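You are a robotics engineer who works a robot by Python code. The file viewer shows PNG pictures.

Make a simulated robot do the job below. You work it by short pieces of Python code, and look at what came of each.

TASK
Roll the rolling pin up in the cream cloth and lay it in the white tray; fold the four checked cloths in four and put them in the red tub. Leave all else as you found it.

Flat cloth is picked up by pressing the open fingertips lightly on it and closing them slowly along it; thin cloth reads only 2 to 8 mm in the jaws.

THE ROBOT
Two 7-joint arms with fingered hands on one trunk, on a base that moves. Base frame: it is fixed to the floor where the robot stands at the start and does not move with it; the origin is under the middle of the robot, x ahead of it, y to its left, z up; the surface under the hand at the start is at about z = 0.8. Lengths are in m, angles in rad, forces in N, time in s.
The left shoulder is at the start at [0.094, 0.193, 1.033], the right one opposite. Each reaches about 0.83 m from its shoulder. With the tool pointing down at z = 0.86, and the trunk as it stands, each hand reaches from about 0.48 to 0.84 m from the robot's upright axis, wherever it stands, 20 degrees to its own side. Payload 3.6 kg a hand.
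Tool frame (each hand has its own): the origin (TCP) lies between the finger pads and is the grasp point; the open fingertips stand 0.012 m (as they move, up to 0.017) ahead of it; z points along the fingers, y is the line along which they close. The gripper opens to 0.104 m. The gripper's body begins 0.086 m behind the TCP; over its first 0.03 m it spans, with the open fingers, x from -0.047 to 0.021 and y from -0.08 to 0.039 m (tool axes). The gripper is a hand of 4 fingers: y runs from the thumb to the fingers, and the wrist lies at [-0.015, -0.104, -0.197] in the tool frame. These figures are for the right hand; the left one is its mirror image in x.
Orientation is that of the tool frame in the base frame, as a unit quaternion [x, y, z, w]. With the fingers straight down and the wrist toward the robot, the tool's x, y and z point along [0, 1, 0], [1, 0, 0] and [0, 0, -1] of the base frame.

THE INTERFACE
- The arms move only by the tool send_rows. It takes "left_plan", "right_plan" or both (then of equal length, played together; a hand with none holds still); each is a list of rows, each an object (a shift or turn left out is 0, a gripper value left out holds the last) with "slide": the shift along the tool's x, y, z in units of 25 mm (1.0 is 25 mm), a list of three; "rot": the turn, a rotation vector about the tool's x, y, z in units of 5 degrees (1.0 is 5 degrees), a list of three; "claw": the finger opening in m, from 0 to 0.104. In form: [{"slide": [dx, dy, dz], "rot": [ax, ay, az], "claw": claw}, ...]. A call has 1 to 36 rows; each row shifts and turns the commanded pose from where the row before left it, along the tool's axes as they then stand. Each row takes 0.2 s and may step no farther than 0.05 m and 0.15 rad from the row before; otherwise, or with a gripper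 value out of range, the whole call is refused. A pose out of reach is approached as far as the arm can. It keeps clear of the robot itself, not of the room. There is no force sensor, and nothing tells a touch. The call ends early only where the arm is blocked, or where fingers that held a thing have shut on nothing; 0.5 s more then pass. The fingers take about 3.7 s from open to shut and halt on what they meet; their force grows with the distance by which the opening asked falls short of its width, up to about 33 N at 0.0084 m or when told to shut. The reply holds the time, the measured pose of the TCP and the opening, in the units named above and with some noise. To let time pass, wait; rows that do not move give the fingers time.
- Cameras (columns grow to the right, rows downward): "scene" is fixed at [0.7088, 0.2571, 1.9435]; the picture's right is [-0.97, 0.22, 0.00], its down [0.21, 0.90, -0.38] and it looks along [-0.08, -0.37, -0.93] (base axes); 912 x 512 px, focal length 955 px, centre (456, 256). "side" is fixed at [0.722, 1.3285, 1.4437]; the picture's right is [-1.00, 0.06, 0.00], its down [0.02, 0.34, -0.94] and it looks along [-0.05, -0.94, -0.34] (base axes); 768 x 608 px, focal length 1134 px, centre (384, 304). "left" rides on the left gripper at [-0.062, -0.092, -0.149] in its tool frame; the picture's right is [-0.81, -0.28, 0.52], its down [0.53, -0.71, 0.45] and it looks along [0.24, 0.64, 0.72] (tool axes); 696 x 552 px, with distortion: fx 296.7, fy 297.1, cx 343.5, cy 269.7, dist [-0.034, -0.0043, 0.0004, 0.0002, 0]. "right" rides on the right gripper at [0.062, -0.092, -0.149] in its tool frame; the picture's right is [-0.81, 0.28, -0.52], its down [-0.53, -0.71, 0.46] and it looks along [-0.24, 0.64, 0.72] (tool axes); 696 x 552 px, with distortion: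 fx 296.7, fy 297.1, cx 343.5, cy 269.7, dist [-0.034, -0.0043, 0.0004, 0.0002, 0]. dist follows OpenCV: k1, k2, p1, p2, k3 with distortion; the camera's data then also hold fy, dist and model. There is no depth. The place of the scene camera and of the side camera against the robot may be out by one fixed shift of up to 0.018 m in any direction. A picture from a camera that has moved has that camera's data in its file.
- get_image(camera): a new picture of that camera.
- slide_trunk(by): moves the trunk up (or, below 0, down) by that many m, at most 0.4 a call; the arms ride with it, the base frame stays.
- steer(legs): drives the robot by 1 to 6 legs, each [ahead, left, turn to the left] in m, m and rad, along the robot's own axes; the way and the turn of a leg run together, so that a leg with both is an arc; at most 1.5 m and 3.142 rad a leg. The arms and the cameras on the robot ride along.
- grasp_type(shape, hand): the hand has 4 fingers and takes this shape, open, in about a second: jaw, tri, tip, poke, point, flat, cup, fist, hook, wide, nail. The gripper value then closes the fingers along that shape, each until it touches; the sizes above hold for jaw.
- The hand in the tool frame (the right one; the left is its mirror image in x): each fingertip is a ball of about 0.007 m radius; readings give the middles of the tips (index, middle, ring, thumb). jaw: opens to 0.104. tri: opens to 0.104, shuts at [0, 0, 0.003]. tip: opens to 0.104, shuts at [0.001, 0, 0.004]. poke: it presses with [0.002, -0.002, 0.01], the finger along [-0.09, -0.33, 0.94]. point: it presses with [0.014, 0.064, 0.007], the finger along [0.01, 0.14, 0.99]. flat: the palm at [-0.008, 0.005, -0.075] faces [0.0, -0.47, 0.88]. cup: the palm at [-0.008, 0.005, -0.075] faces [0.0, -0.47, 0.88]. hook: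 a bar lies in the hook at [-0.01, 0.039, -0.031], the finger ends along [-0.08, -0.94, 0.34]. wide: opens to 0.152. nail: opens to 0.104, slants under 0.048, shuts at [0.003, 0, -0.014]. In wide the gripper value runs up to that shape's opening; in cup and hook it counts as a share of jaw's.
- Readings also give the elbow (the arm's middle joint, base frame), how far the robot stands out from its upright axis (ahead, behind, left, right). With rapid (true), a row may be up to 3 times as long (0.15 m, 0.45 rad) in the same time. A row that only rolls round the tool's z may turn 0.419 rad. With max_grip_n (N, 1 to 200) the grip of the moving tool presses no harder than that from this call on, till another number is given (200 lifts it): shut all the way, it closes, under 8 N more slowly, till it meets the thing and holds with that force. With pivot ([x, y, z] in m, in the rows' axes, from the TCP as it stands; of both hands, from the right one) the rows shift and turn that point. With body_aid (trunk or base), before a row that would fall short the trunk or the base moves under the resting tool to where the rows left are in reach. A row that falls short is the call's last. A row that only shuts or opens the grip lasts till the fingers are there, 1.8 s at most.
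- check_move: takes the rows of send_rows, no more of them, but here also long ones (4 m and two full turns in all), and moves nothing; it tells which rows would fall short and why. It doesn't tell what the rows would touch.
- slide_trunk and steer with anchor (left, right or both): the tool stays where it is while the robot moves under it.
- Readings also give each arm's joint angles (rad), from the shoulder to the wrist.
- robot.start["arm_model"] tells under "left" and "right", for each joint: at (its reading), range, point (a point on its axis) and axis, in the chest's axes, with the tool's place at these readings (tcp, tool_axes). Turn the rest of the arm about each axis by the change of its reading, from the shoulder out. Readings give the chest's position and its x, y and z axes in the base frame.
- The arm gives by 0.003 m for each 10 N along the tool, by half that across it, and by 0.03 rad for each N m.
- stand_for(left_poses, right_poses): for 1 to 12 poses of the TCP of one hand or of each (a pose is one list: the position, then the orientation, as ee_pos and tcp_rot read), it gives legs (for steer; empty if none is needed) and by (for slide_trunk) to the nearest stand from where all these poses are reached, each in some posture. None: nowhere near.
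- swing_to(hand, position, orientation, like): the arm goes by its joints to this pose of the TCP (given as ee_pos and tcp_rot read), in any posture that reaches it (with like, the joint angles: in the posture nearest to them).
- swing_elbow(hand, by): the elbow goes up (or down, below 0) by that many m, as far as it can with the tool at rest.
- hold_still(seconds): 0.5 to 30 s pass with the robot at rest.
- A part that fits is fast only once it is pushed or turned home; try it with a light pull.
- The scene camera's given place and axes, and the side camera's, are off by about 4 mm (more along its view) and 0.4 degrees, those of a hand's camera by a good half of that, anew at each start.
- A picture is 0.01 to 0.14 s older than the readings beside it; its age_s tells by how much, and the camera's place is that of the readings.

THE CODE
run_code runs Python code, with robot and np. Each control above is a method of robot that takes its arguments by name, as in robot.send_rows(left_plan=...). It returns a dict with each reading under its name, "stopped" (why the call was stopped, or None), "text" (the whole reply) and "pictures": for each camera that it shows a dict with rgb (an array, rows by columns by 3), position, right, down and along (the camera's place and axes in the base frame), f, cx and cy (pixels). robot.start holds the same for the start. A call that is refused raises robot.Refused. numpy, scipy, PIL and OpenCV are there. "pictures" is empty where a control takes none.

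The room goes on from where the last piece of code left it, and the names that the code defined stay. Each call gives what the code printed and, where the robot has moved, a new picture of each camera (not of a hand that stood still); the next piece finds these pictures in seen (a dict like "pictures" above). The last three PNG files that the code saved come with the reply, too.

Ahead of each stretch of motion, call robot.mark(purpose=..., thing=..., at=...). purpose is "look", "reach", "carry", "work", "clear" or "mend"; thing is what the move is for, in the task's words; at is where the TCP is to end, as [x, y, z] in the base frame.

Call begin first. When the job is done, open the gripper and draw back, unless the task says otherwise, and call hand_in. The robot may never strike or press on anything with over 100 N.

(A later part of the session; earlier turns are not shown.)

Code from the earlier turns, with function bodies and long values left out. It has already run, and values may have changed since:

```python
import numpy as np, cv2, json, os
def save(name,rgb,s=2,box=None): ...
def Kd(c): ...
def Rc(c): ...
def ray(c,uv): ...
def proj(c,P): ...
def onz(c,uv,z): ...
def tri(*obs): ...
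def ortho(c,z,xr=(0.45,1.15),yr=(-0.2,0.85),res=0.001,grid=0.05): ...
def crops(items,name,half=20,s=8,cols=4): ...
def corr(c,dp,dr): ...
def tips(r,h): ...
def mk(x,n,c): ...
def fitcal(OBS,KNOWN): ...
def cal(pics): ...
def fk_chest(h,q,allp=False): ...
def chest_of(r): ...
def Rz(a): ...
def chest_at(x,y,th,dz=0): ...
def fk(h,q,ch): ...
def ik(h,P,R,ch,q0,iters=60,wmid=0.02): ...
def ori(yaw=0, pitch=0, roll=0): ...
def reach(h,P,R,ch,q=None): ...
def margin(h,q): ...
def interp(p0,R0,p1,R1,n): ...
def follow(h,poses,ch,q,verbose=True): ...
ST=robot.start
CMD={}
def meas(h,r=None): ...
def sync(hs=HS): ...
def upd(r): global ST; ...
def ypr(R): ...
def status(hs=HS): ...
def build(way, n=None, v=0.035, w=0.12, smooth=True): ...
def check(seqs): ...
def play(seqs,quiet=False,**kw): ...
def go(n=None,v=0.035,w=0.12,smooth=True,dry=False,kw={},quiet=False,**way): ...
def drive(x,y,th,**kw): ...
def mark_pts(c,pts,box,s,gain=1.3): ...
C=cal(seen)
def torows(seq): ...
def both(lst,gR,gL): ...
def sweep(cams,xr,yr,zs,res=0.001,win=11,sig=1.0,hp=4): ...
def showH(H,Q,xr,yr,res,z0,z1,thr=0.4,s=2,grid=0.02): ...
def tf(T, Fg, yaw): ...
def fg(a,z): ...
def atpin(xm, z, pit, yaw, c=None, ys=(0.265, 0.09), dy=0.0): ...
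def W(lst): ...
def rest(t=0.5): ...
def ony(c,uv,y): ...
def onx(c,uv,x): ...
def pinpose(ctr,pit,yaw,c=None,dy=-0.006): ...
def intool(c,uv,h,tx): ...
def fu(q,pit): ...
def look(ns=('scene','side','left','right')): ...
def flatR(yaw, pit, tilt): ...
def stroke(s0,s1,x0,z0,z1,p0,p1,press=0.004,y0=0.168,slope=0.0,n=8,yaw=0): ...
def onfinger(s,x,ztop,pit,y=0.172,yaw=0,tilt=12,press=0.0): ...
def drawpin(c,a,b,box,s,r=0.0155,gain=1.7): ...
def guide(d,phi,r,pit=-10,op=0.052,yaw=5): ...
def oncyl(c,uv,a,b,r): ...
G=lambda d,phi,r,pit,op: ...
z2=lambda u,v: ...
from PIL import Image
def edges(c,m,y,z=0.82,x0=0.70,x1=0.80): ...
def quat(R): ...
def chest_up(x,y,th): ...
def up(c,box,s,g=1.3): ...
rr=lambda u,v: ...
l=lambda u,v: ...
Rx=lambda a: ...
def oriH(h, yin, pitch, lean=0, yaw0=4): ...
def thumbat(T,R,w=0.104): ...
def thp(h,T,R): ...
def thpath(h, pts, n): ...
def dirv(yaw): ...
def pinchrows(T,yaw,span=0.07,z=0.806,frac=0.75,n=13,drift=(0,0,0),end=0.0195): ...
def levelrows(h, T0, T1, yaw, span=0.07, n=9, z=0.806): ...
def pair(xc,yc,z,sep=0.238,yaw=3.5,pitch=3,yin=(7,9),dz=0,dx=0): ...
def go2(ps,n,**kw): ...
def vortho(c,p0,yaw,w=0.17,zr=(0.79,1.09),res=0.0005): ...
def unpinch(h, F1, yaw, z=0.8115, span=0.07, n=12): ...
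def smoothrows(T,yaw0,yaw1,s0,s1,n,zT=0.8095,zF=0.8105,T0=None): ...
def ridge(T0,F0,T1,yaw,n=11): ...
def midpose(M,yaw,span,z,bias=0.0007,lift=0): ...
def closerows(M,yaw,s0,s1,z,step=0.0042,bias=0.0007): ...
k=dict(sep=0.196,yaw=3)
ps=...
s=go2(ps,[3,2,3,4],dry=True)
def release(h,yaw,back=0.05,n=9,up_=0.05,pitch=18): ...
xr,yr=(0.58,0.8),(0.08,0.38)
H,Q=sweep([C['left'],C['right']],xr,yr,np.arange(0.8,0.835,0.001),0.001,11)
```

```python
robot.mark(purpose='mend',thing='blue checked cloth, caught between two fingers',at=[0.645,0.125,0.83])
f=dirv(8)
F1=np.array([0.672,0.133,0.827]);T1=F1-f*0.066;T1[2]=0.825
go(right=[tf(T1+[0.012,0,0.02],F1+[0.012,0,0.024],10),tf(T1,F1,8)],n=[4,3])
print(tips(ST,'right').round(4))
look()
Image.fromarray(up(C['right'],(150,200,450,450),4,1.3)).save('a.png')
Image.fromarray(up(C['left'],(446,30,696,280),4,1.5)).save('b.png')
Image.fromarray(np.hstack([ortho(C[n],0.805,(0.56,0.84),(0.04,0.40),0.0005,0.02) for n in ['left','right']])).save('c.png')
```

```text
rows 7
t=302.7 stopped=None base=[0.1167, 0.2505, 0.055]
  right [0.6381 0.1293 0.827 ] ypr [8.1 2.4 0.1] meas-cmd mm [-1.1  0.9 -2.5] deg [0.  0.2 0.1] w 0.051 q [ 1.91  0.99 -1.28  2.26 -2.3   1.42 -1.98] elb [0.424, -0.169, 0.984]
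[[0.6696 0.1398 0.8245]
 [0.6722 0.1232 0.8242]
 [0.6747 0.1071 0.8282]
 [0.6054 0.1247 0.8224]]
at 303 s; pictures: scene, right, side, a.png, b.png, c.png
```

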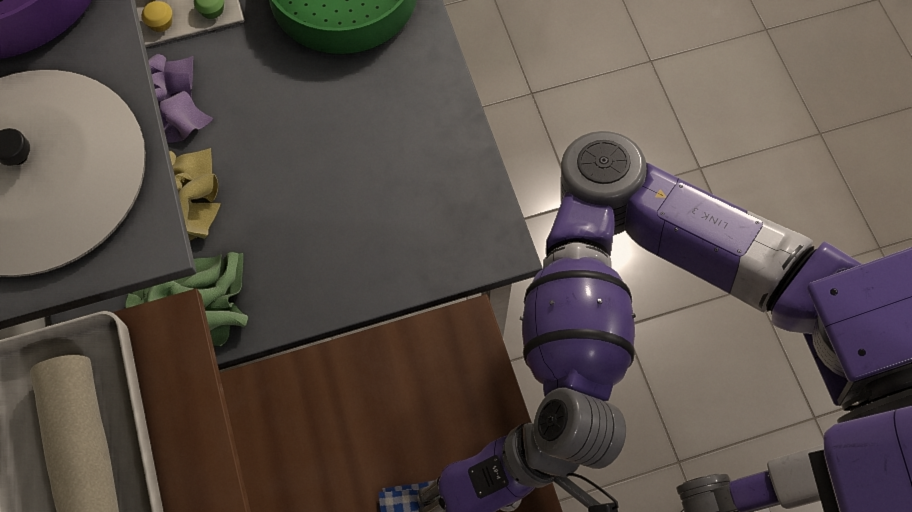

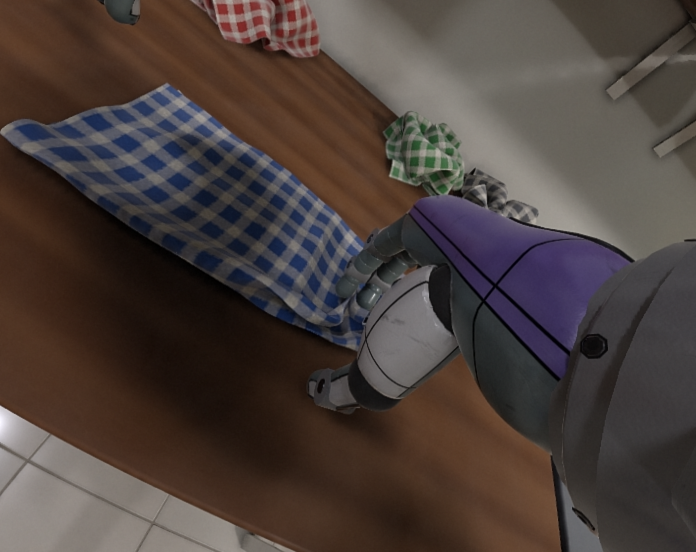

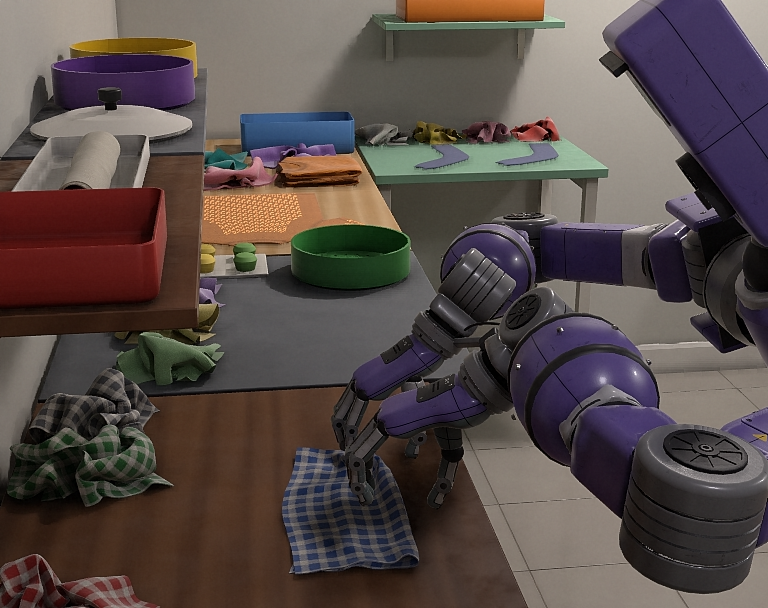

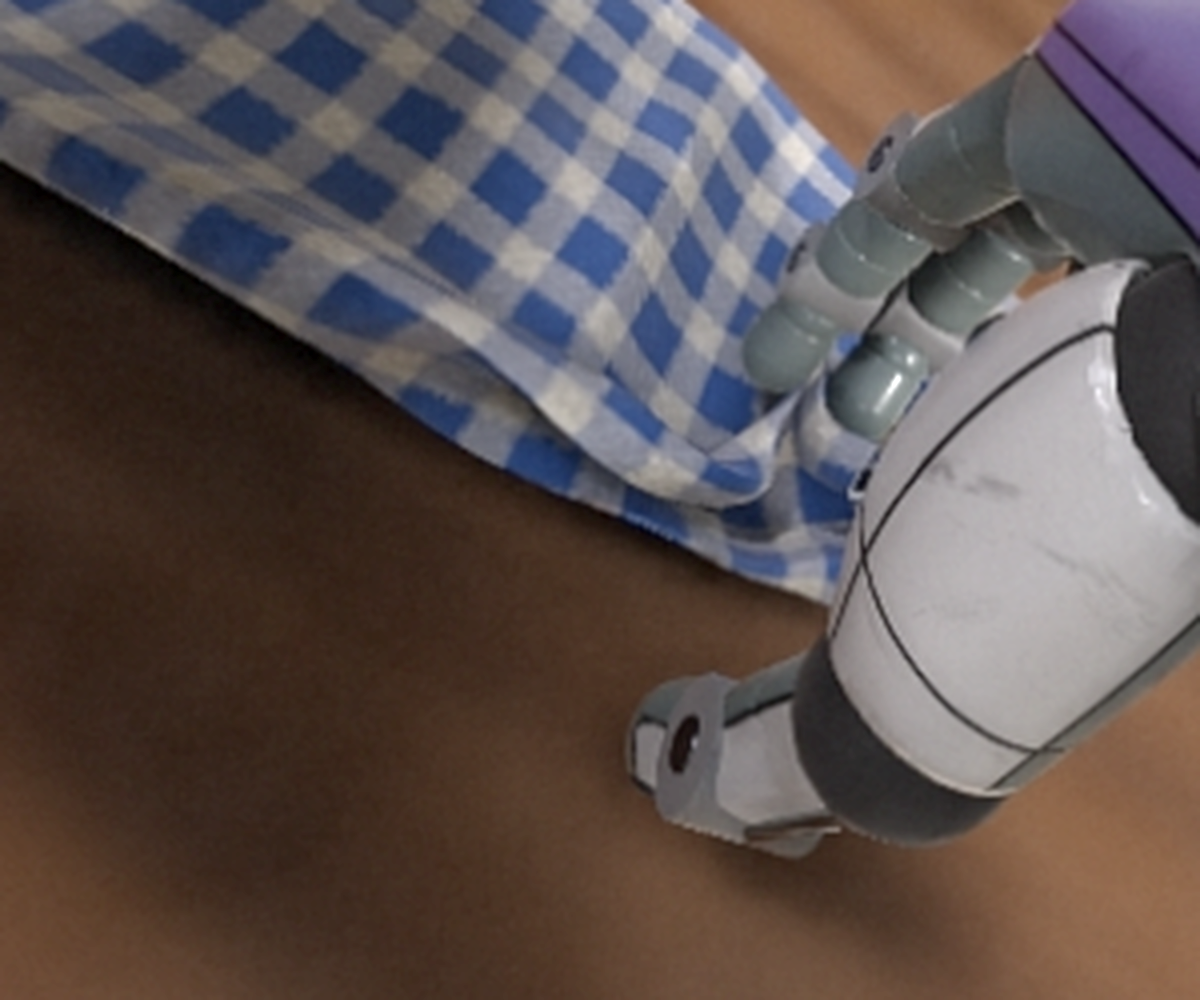

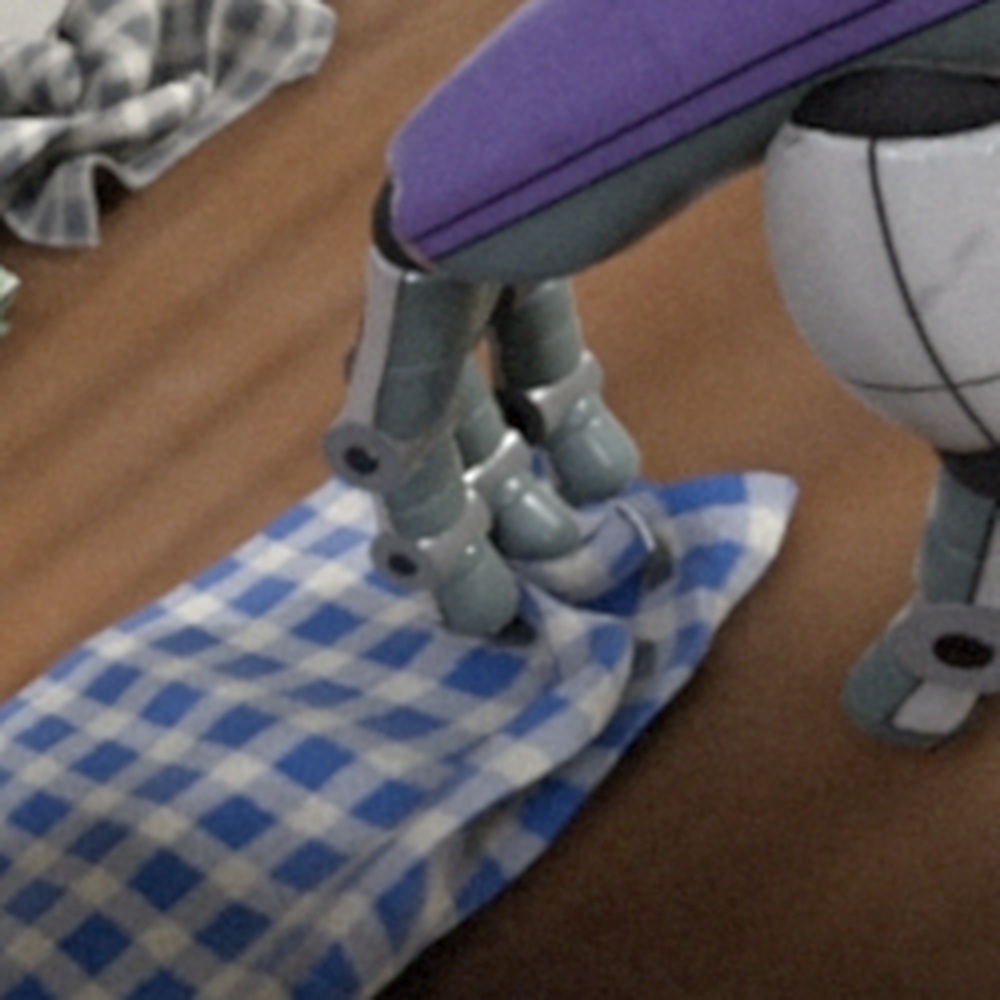

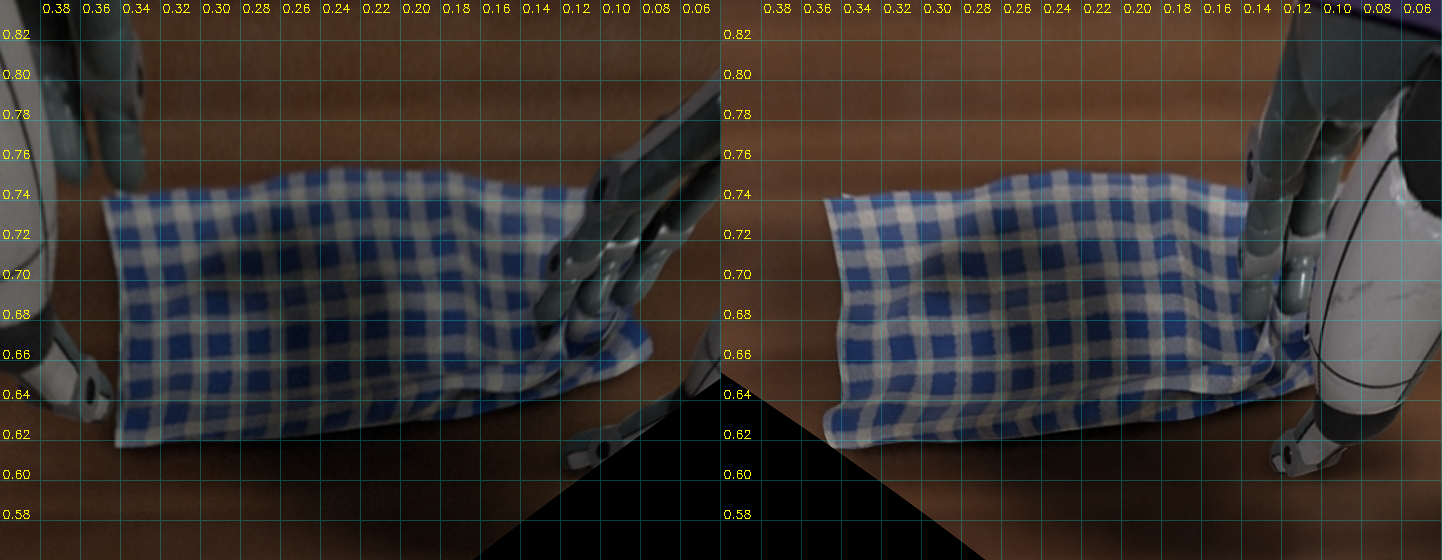

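```python
w=[tf([0.641,0.124,0.828],[0.674,0.131,0.829],8),tf([0.641,0.124,0.8105],[0.675,0.131,0.819],8)]
nn=[8,3]
for i in range(1,11):
    t=i/10;w.append(tf(np.array([0.641,0.124,0.8105])+t*np.array([-0.036,-0.004,-0.0005]),np.array([0.675,0.131,0.819])+t*np.array([0.002,0,0.016]),8));nn.append(1)
s=go(right=w,n=nn,smooth=False,dry=True);play(s)
print(tips(ST,'right').round(4))
look()
Image.fromarray(up(C['right'],(150,200,450,450),4,1.3)).save('a.png')
Image.fromarray(up(C['left'],(446,30,696,280),4,1.5)).save('b.png')
Image.fromarray(np.hstack([ortho(C[n],0.805,(0.56,0.84),(0.04,0.40),0.0005,0.02) for n in ['left','right']])).save('c.png')
```

```text
rows 21 every row is in reach
right fingertips at the last pose, as now bent (base frame): [[0.669, 0.137, 0.831], [0.672, 0.12, 0.831], [0.673, 0.104, 0.834], [0.608, 0.122, 0.81]]
rows 21
t=307.6 stopped=None base=[0.1168, 0.2505, 0.055]
  right [0.6387 0.1267 0.8273] ypr [ 8.2 19.2  0.5] meas-cmd mm [-1.1  1.4  1.5] deg [0.4 0.5 0.4] w 0.0649 q [ 1.79  1.09 -1.34  2.43 -2.74  1.31 -1.8 ] elb [0.394, -0.19, 0.971]
[[0.6745 0.1385 0.8362]
 [0.6769 0.1209 0.836 ]
 [0.6788 0.1053 0.8397]
 [0.6005 0.1221 0.8113]]
at 308 s; pictures: scene, right, side, a.png, b.png, c.png
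```

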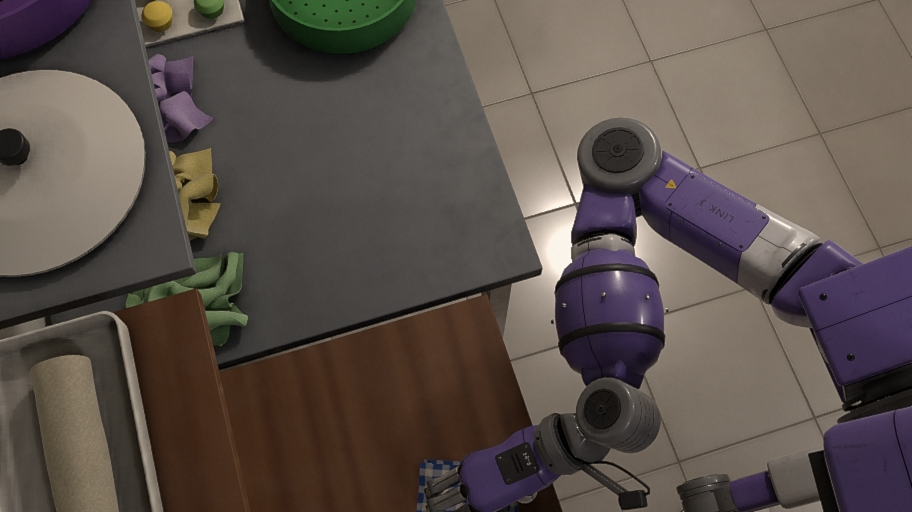

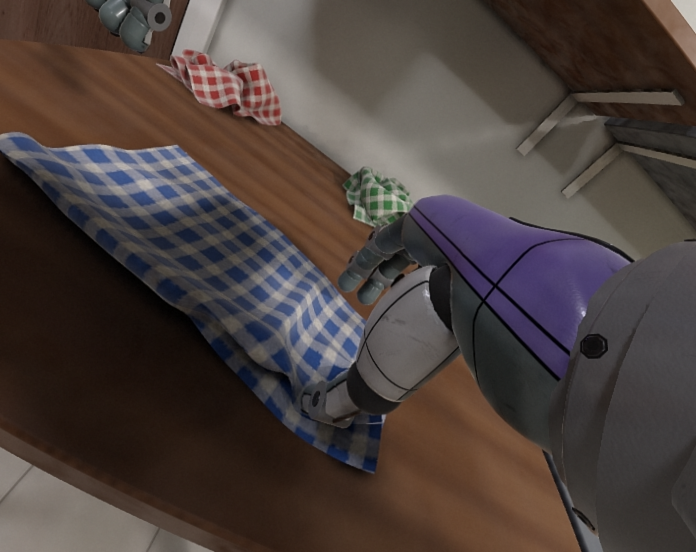

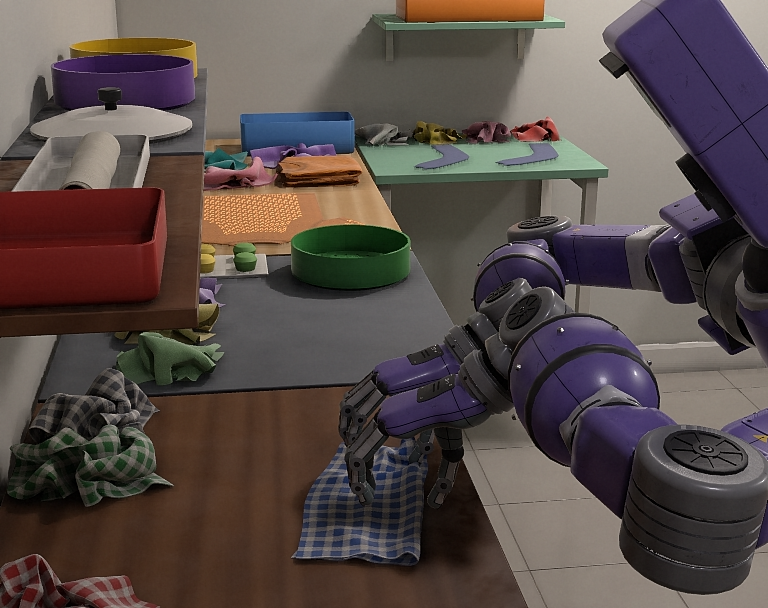

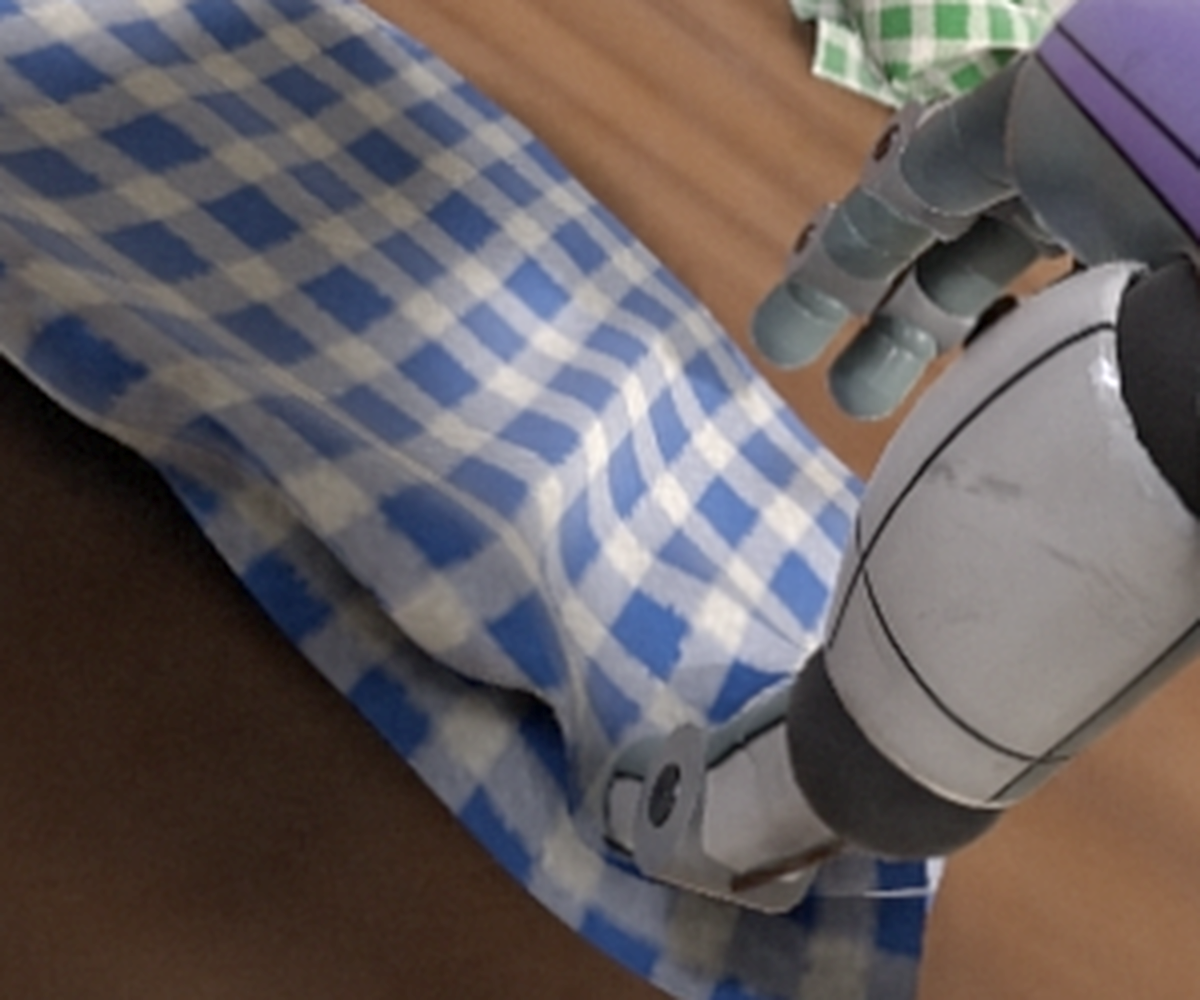

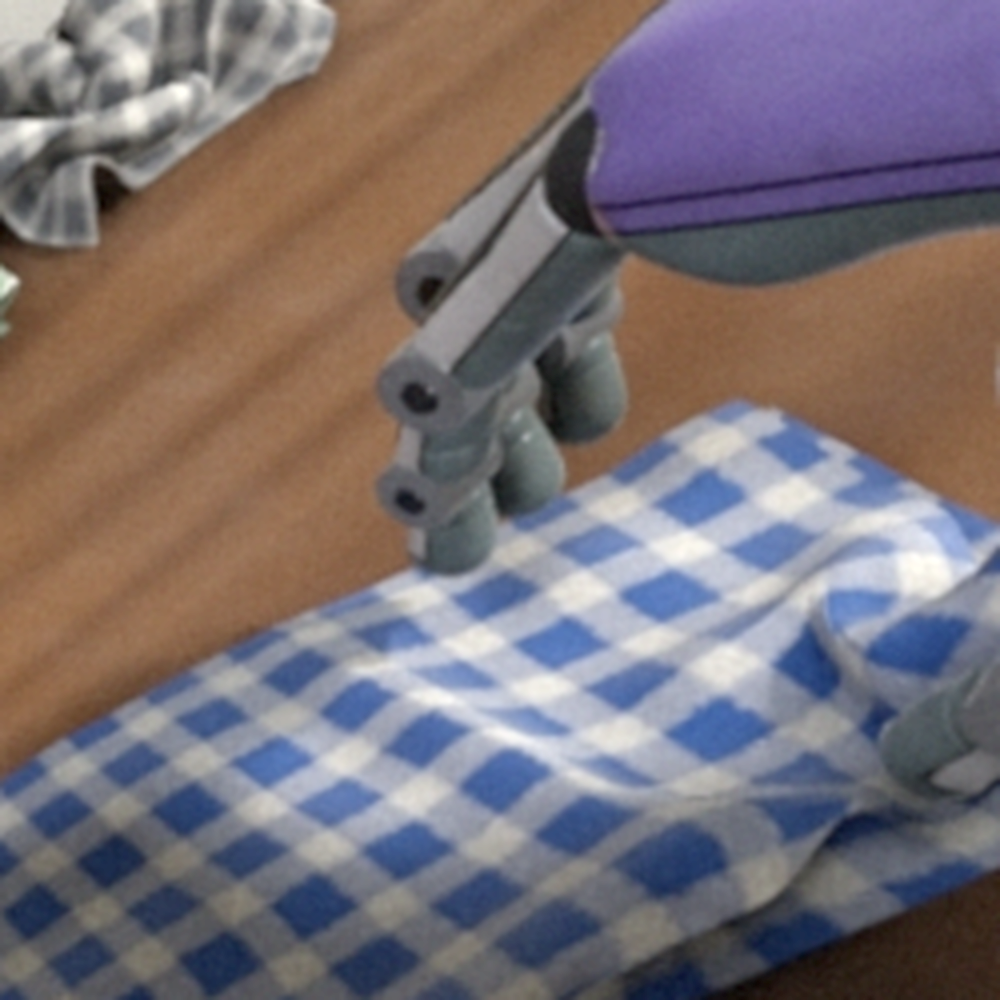

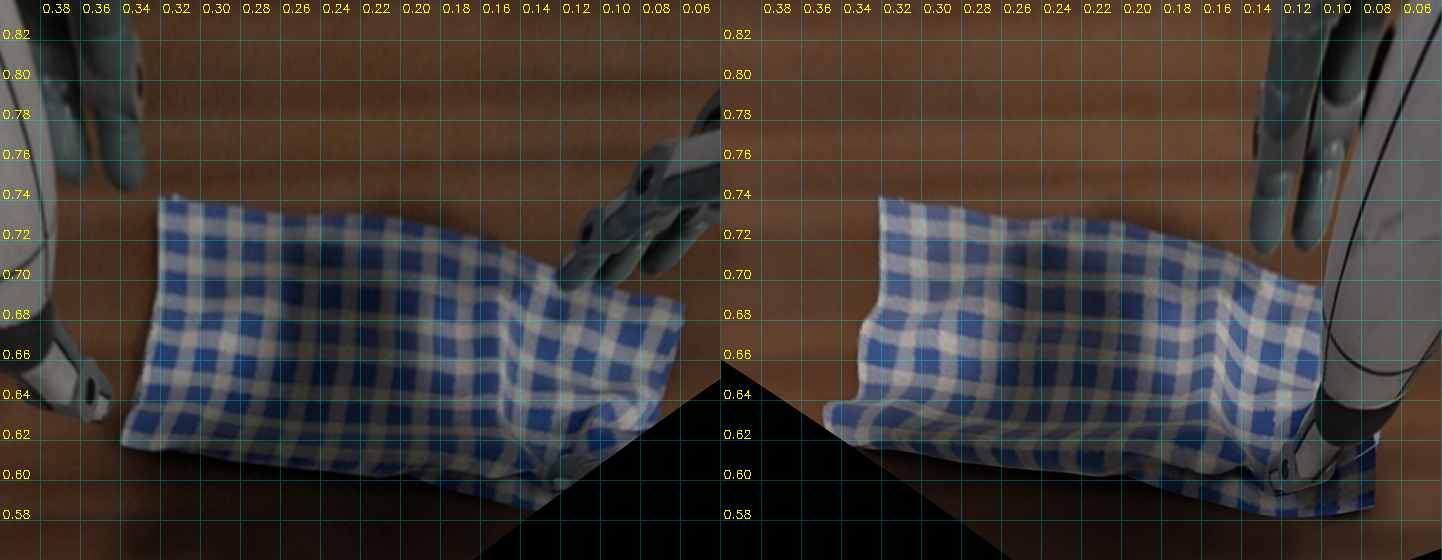

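```python
p,R=CMD['right']
robot.mark(purpose='clear',thing='blue checked cloth',at=[0.63,0.10,0.89])
go(right=[(p+[-0.003,0,0.03],ori(8,16)),((0.632,0.10,0.89),ori(6,6))],n=[3,3])
look()
Image.fromarray(up(C['right'],(0,150,420,500),3,1.3)).save('a.png')
Image.fromarray(up(C['scene'],(380,420,580,512),6,1.5)).save('b.png')
Image.fromarray(np.hstack([ortho(C[n],0.805,(0.54,0.80),(0.02,0.38),0.0005,0.02) for n in ['left','right']])).save('c.png')
```

```text
rows 6
t=309.3 stopped=None base=[0.1167, 0.2505, 0.055]
  right [0.6309 0.1003 0.8882] ypr [ 6.4  5.8 -0. ] meas-cmd mm [-1.1  0.3 -1.8] deg [-0.   0.2  0.4] w 0.0627 q [ 2.01  1.09 -1.19  2.33 -2.17  1.47 -2.  ] elb [0.403, -0.19, 1.011]
at 309 s; pictures: scene, right, side, a.png, b.png, c.png
```

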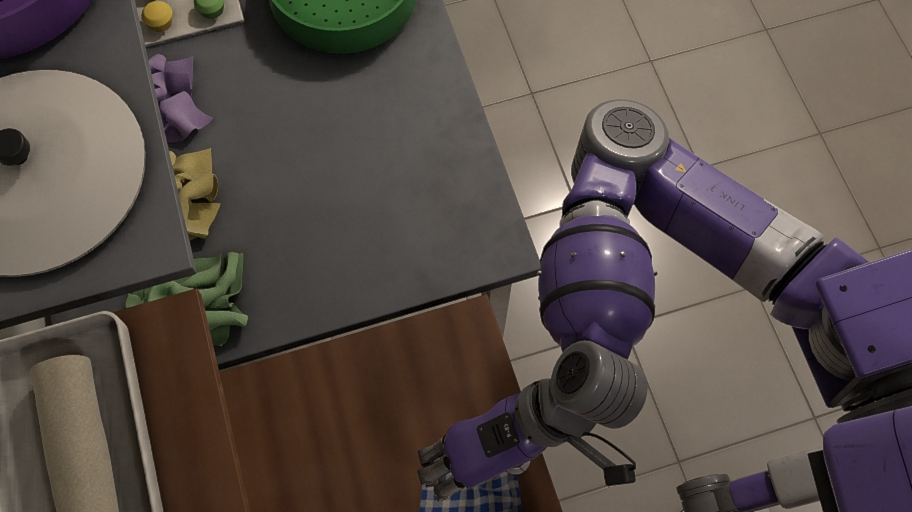

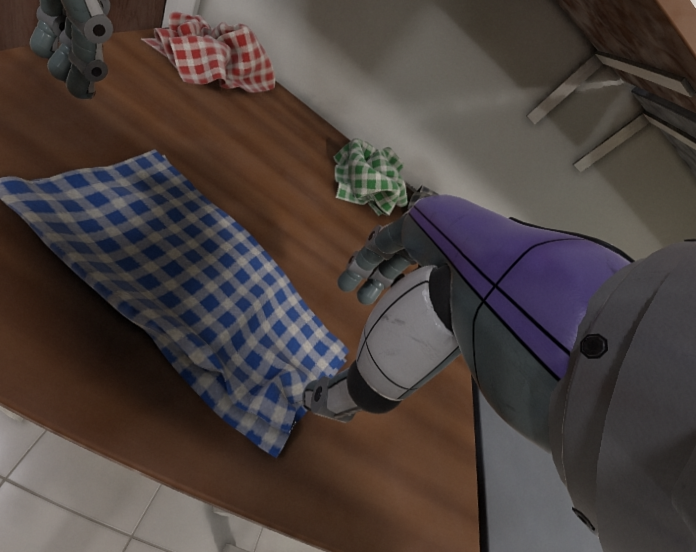

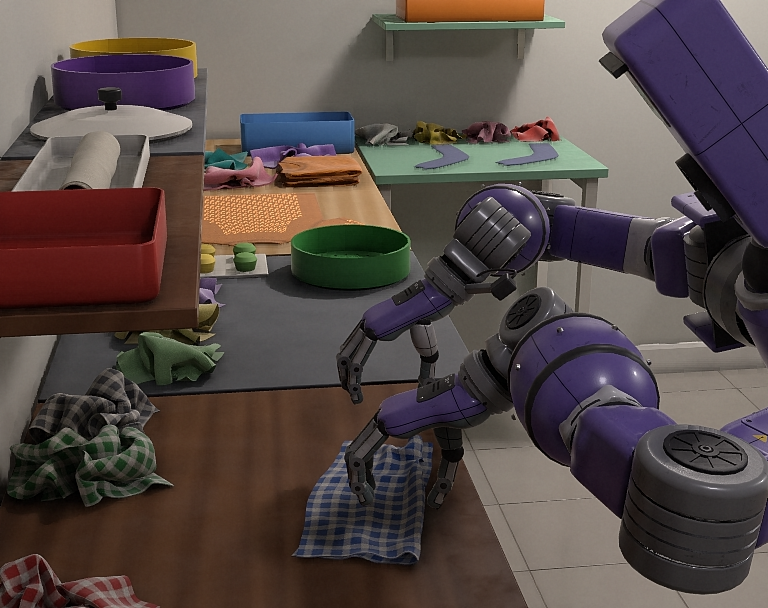

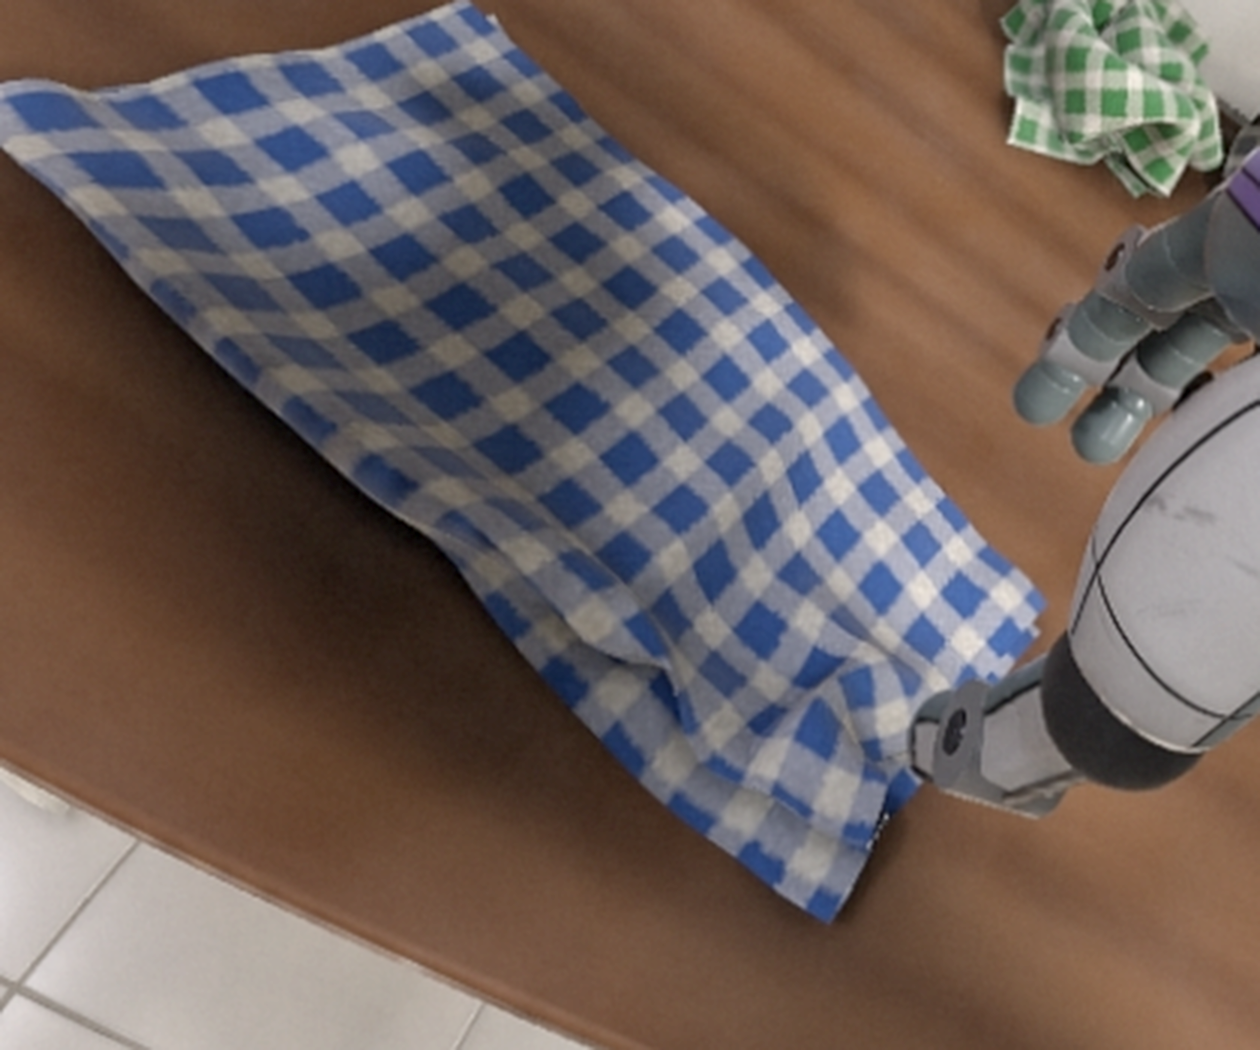

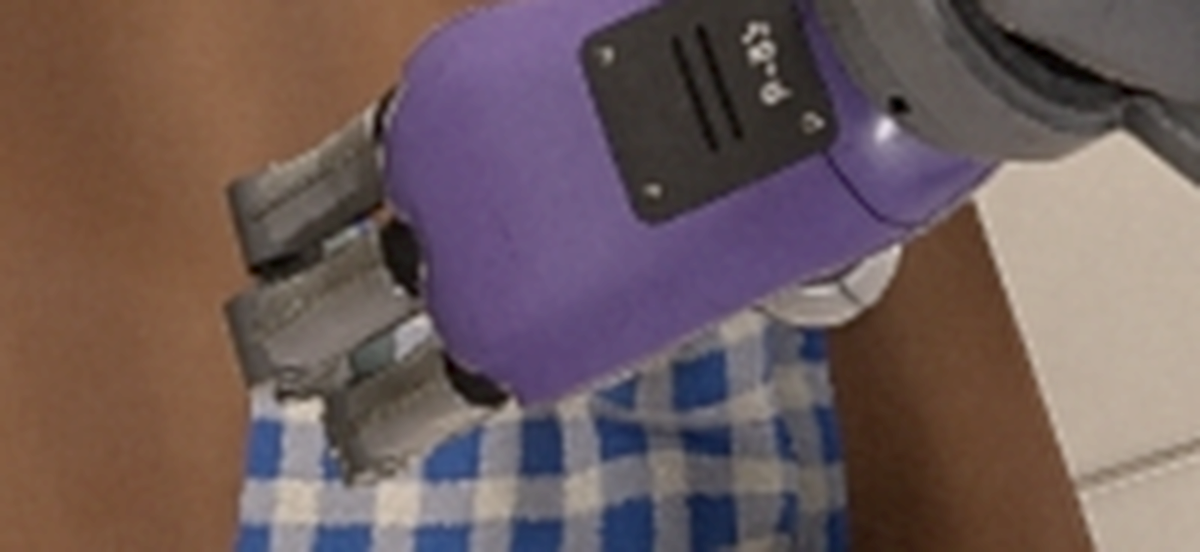

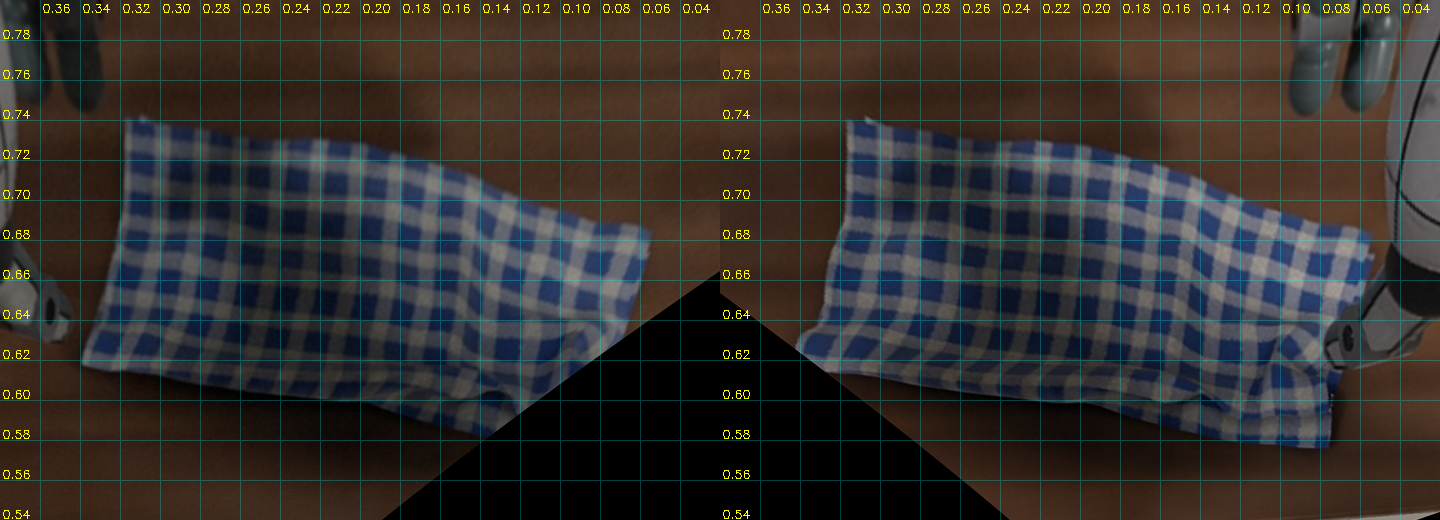

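```python
M2=(0.661,0.194);Y2=-100
pre=midpose(M2,Y2,0.085,0.809,lift=0.04)
s=go(left=[((0.655,0.27,0.90),ori(-55,4),0.065),pre],right=[((0.62,0.03,0.92),ori(10,6),0.08),((0.62,-0.03,0.93),ori(15,6),0.104)],n=[7,7],dry=True)
follow('left',[((0.655,0.27,0.90),ori(-55,4)),pre[:2],(pre[0]-[0,0,0.04],pre[1])],chest_of(ST),np.array(ST['left_joint angles']))
```

```text
rows 14 every row is in reach
left fingertips at the last pose, as now bent (base frame): [[0.647, 0.163, 0.845], [0.664, 0.16, 0.845], [0.681, 0.156, 0.849], [0.665, 0.229, 0.845]]
right fingertips at the last pose, as now bent (base frame): [[0.655, -0.014, 0.927], [0.659, -0.03, 0.927], [0.663, -0.046, 0.931], [0.582, -0.04, 0.92]]
  left [0.655 0.27  0.9  ] err=0.000 worst=0.000 q=[ 2.11  0.61 -1.27  1.84  1.41 -1.13  0.22] min margin 0.67@4 elbow=[0.46 0.62 1.01]
  left [0.661 0.194 0.852] err=0.000 worst=0.000 q=[ 2.01  0.22 -1.2   1.27  1.77 -1.35 -0.81] min margin 0.62@2 elbow=[0.5  0.51 0.98]
  left [0.661 0.194 0.812] err=0.000 worst=0.000 q=[ 1.94  0.22 -1.22  1.27  1.72 -1.31 -0.84] min margin 0.62@2 elbow=[0.5  0.51 0.96]
at 309 s; pictures: scene, side
```

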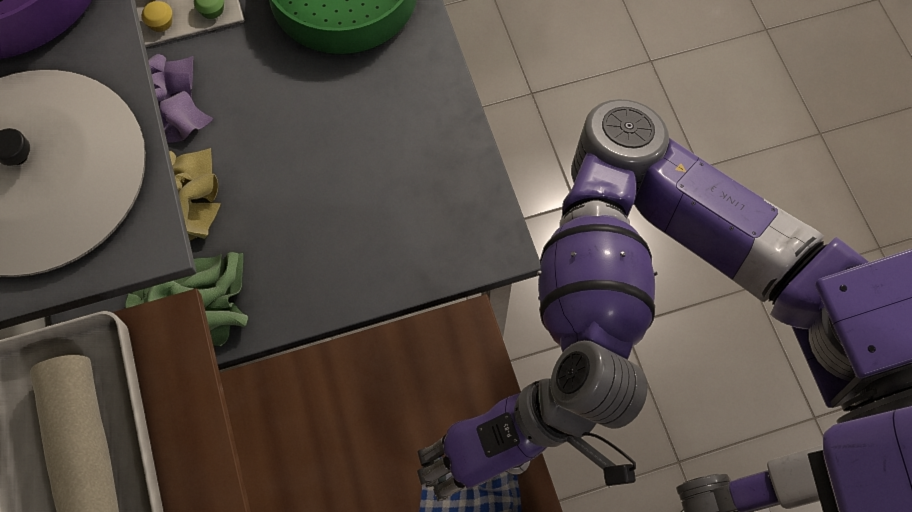

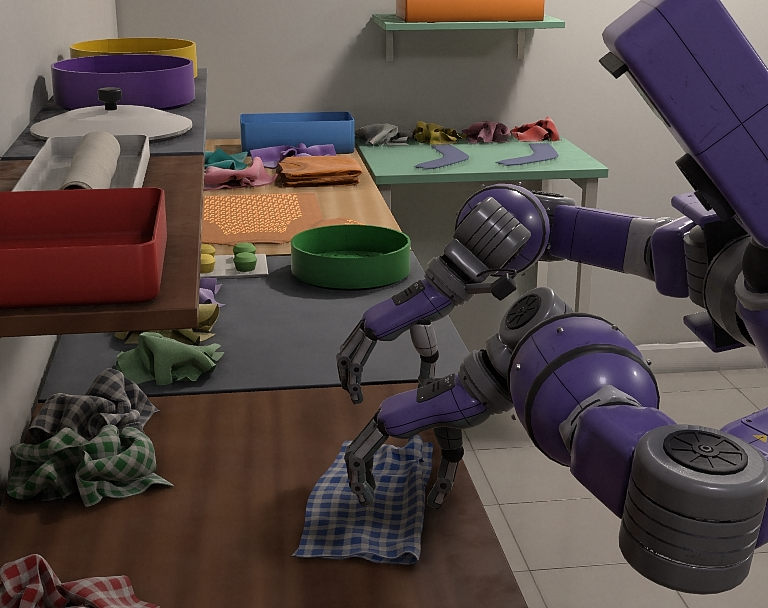

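```python
robot.mark(purpose='reach',thing='blue checked cloth, middle of the folded strip',at=[0.661,0.194,0.812])
play(s)
Z2=0.8075
go(left=[midpose(M2,Y2,0.085,Z2,lift=0.012),midpose(M2,Y2,0.085,Z2),midpose(M2,Y2,0.085,Z2)],n=[2,3,1],smooth=False)
print(tips(ST,'left').round(4))
look(); CP={k:dict(v) for k,v in C.items()}
robot.mark(purpose='work',thing='blue checked cloth, second fold',at=[0.661,0.194,0.812])
wl=closerows(M2,Y2,0.085,0.05,Z2)
go(left=wl,n=[1]*len(wl),smooth=False)
print(tips(ST,'left').round(4))
look()
Image.fromarray(np.hstack([ortho(c['left'],0.805,(0.54,0.80),(0.02,0.38),0.0005,0.02) for c in [CP,C]])).save('a.png')
Image.fromarray(np.hstack([ortho(c['right'],0.805,(0.54,0.80),(0.02,0.38),0.0005,0.02) for c in [CP,C]])).save('b.png')
```

```text
rows 14
t=312.6 stopped=None base=[0.1168, 0.2505, 0.055]
  left [0.6593 0.1935 0.8484] ypr [-100.1    0.7   -0.4] meas-cmd mm [-1.7 -0.6 -4.1] deg [ 0.5  0.3 -0.1] w 0.0717 q [ 2.1   0.24 -1.35  1.27  1.89 -1.26 -0.83] elb [0.506, 0.512, 1.005]
  right [ 0.6195 -0.0299  0.9273] ypr [15.3  5.7  0.3] meas-cmd mm [-0.5  0.1 -2.7] deg [0.2 0.4 0.3] w 0.0977 q [ 2.    1.53 -1.06  2.19 -1.74  1.15 -2.64] elb [0.28, -0.243, 1.037]
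rows 6
t=314.6 stopped=None base=[0.1167, 0.2505, 0.055]
  left [0.6599 0.1944 0.8139] ypr [-99.9   0.5  -0.2] meas-cmd mm [-1.1  0.3  2.9] deg [0.7 0.1 0.1] w 0.0598 q [ 2.05  0.24 -1.39  1.27  1.87 -1.21 -0.86] elb [0.504, 0.513, 0.99]
[[0.6468 0.1603 0.8099]
 [0.6651 0.1574 0.8107]
 [0.682  0.1579 0.8131]
 [0.6664 0.2316 0.8102]]
rows 8
t=319.3 stopped=None base=[0.1167, 0.2505, 0.055]
  left [0.6586 0.1931 0.8143] ypr [-100.     1.5    0. ] meas-cmd mm [-2.4 -1.   3.3] deg [ 0.2 -0.1  0. ] w 0.0345 q [ 2.04  0.25 -1.38  1.28  1.87 -1.2  -0.87] elb [0.503, 0.516, 0.987]
[[0.6472 0.1676 0.8095]
 [0.6654 0.1656 0.8105]
 [0.6815 0.1638 0.8147]
 [0.6635 0.2162 0.8102]]
at 322 s; pictures: scene, right, left, side, a.png, b.png
```

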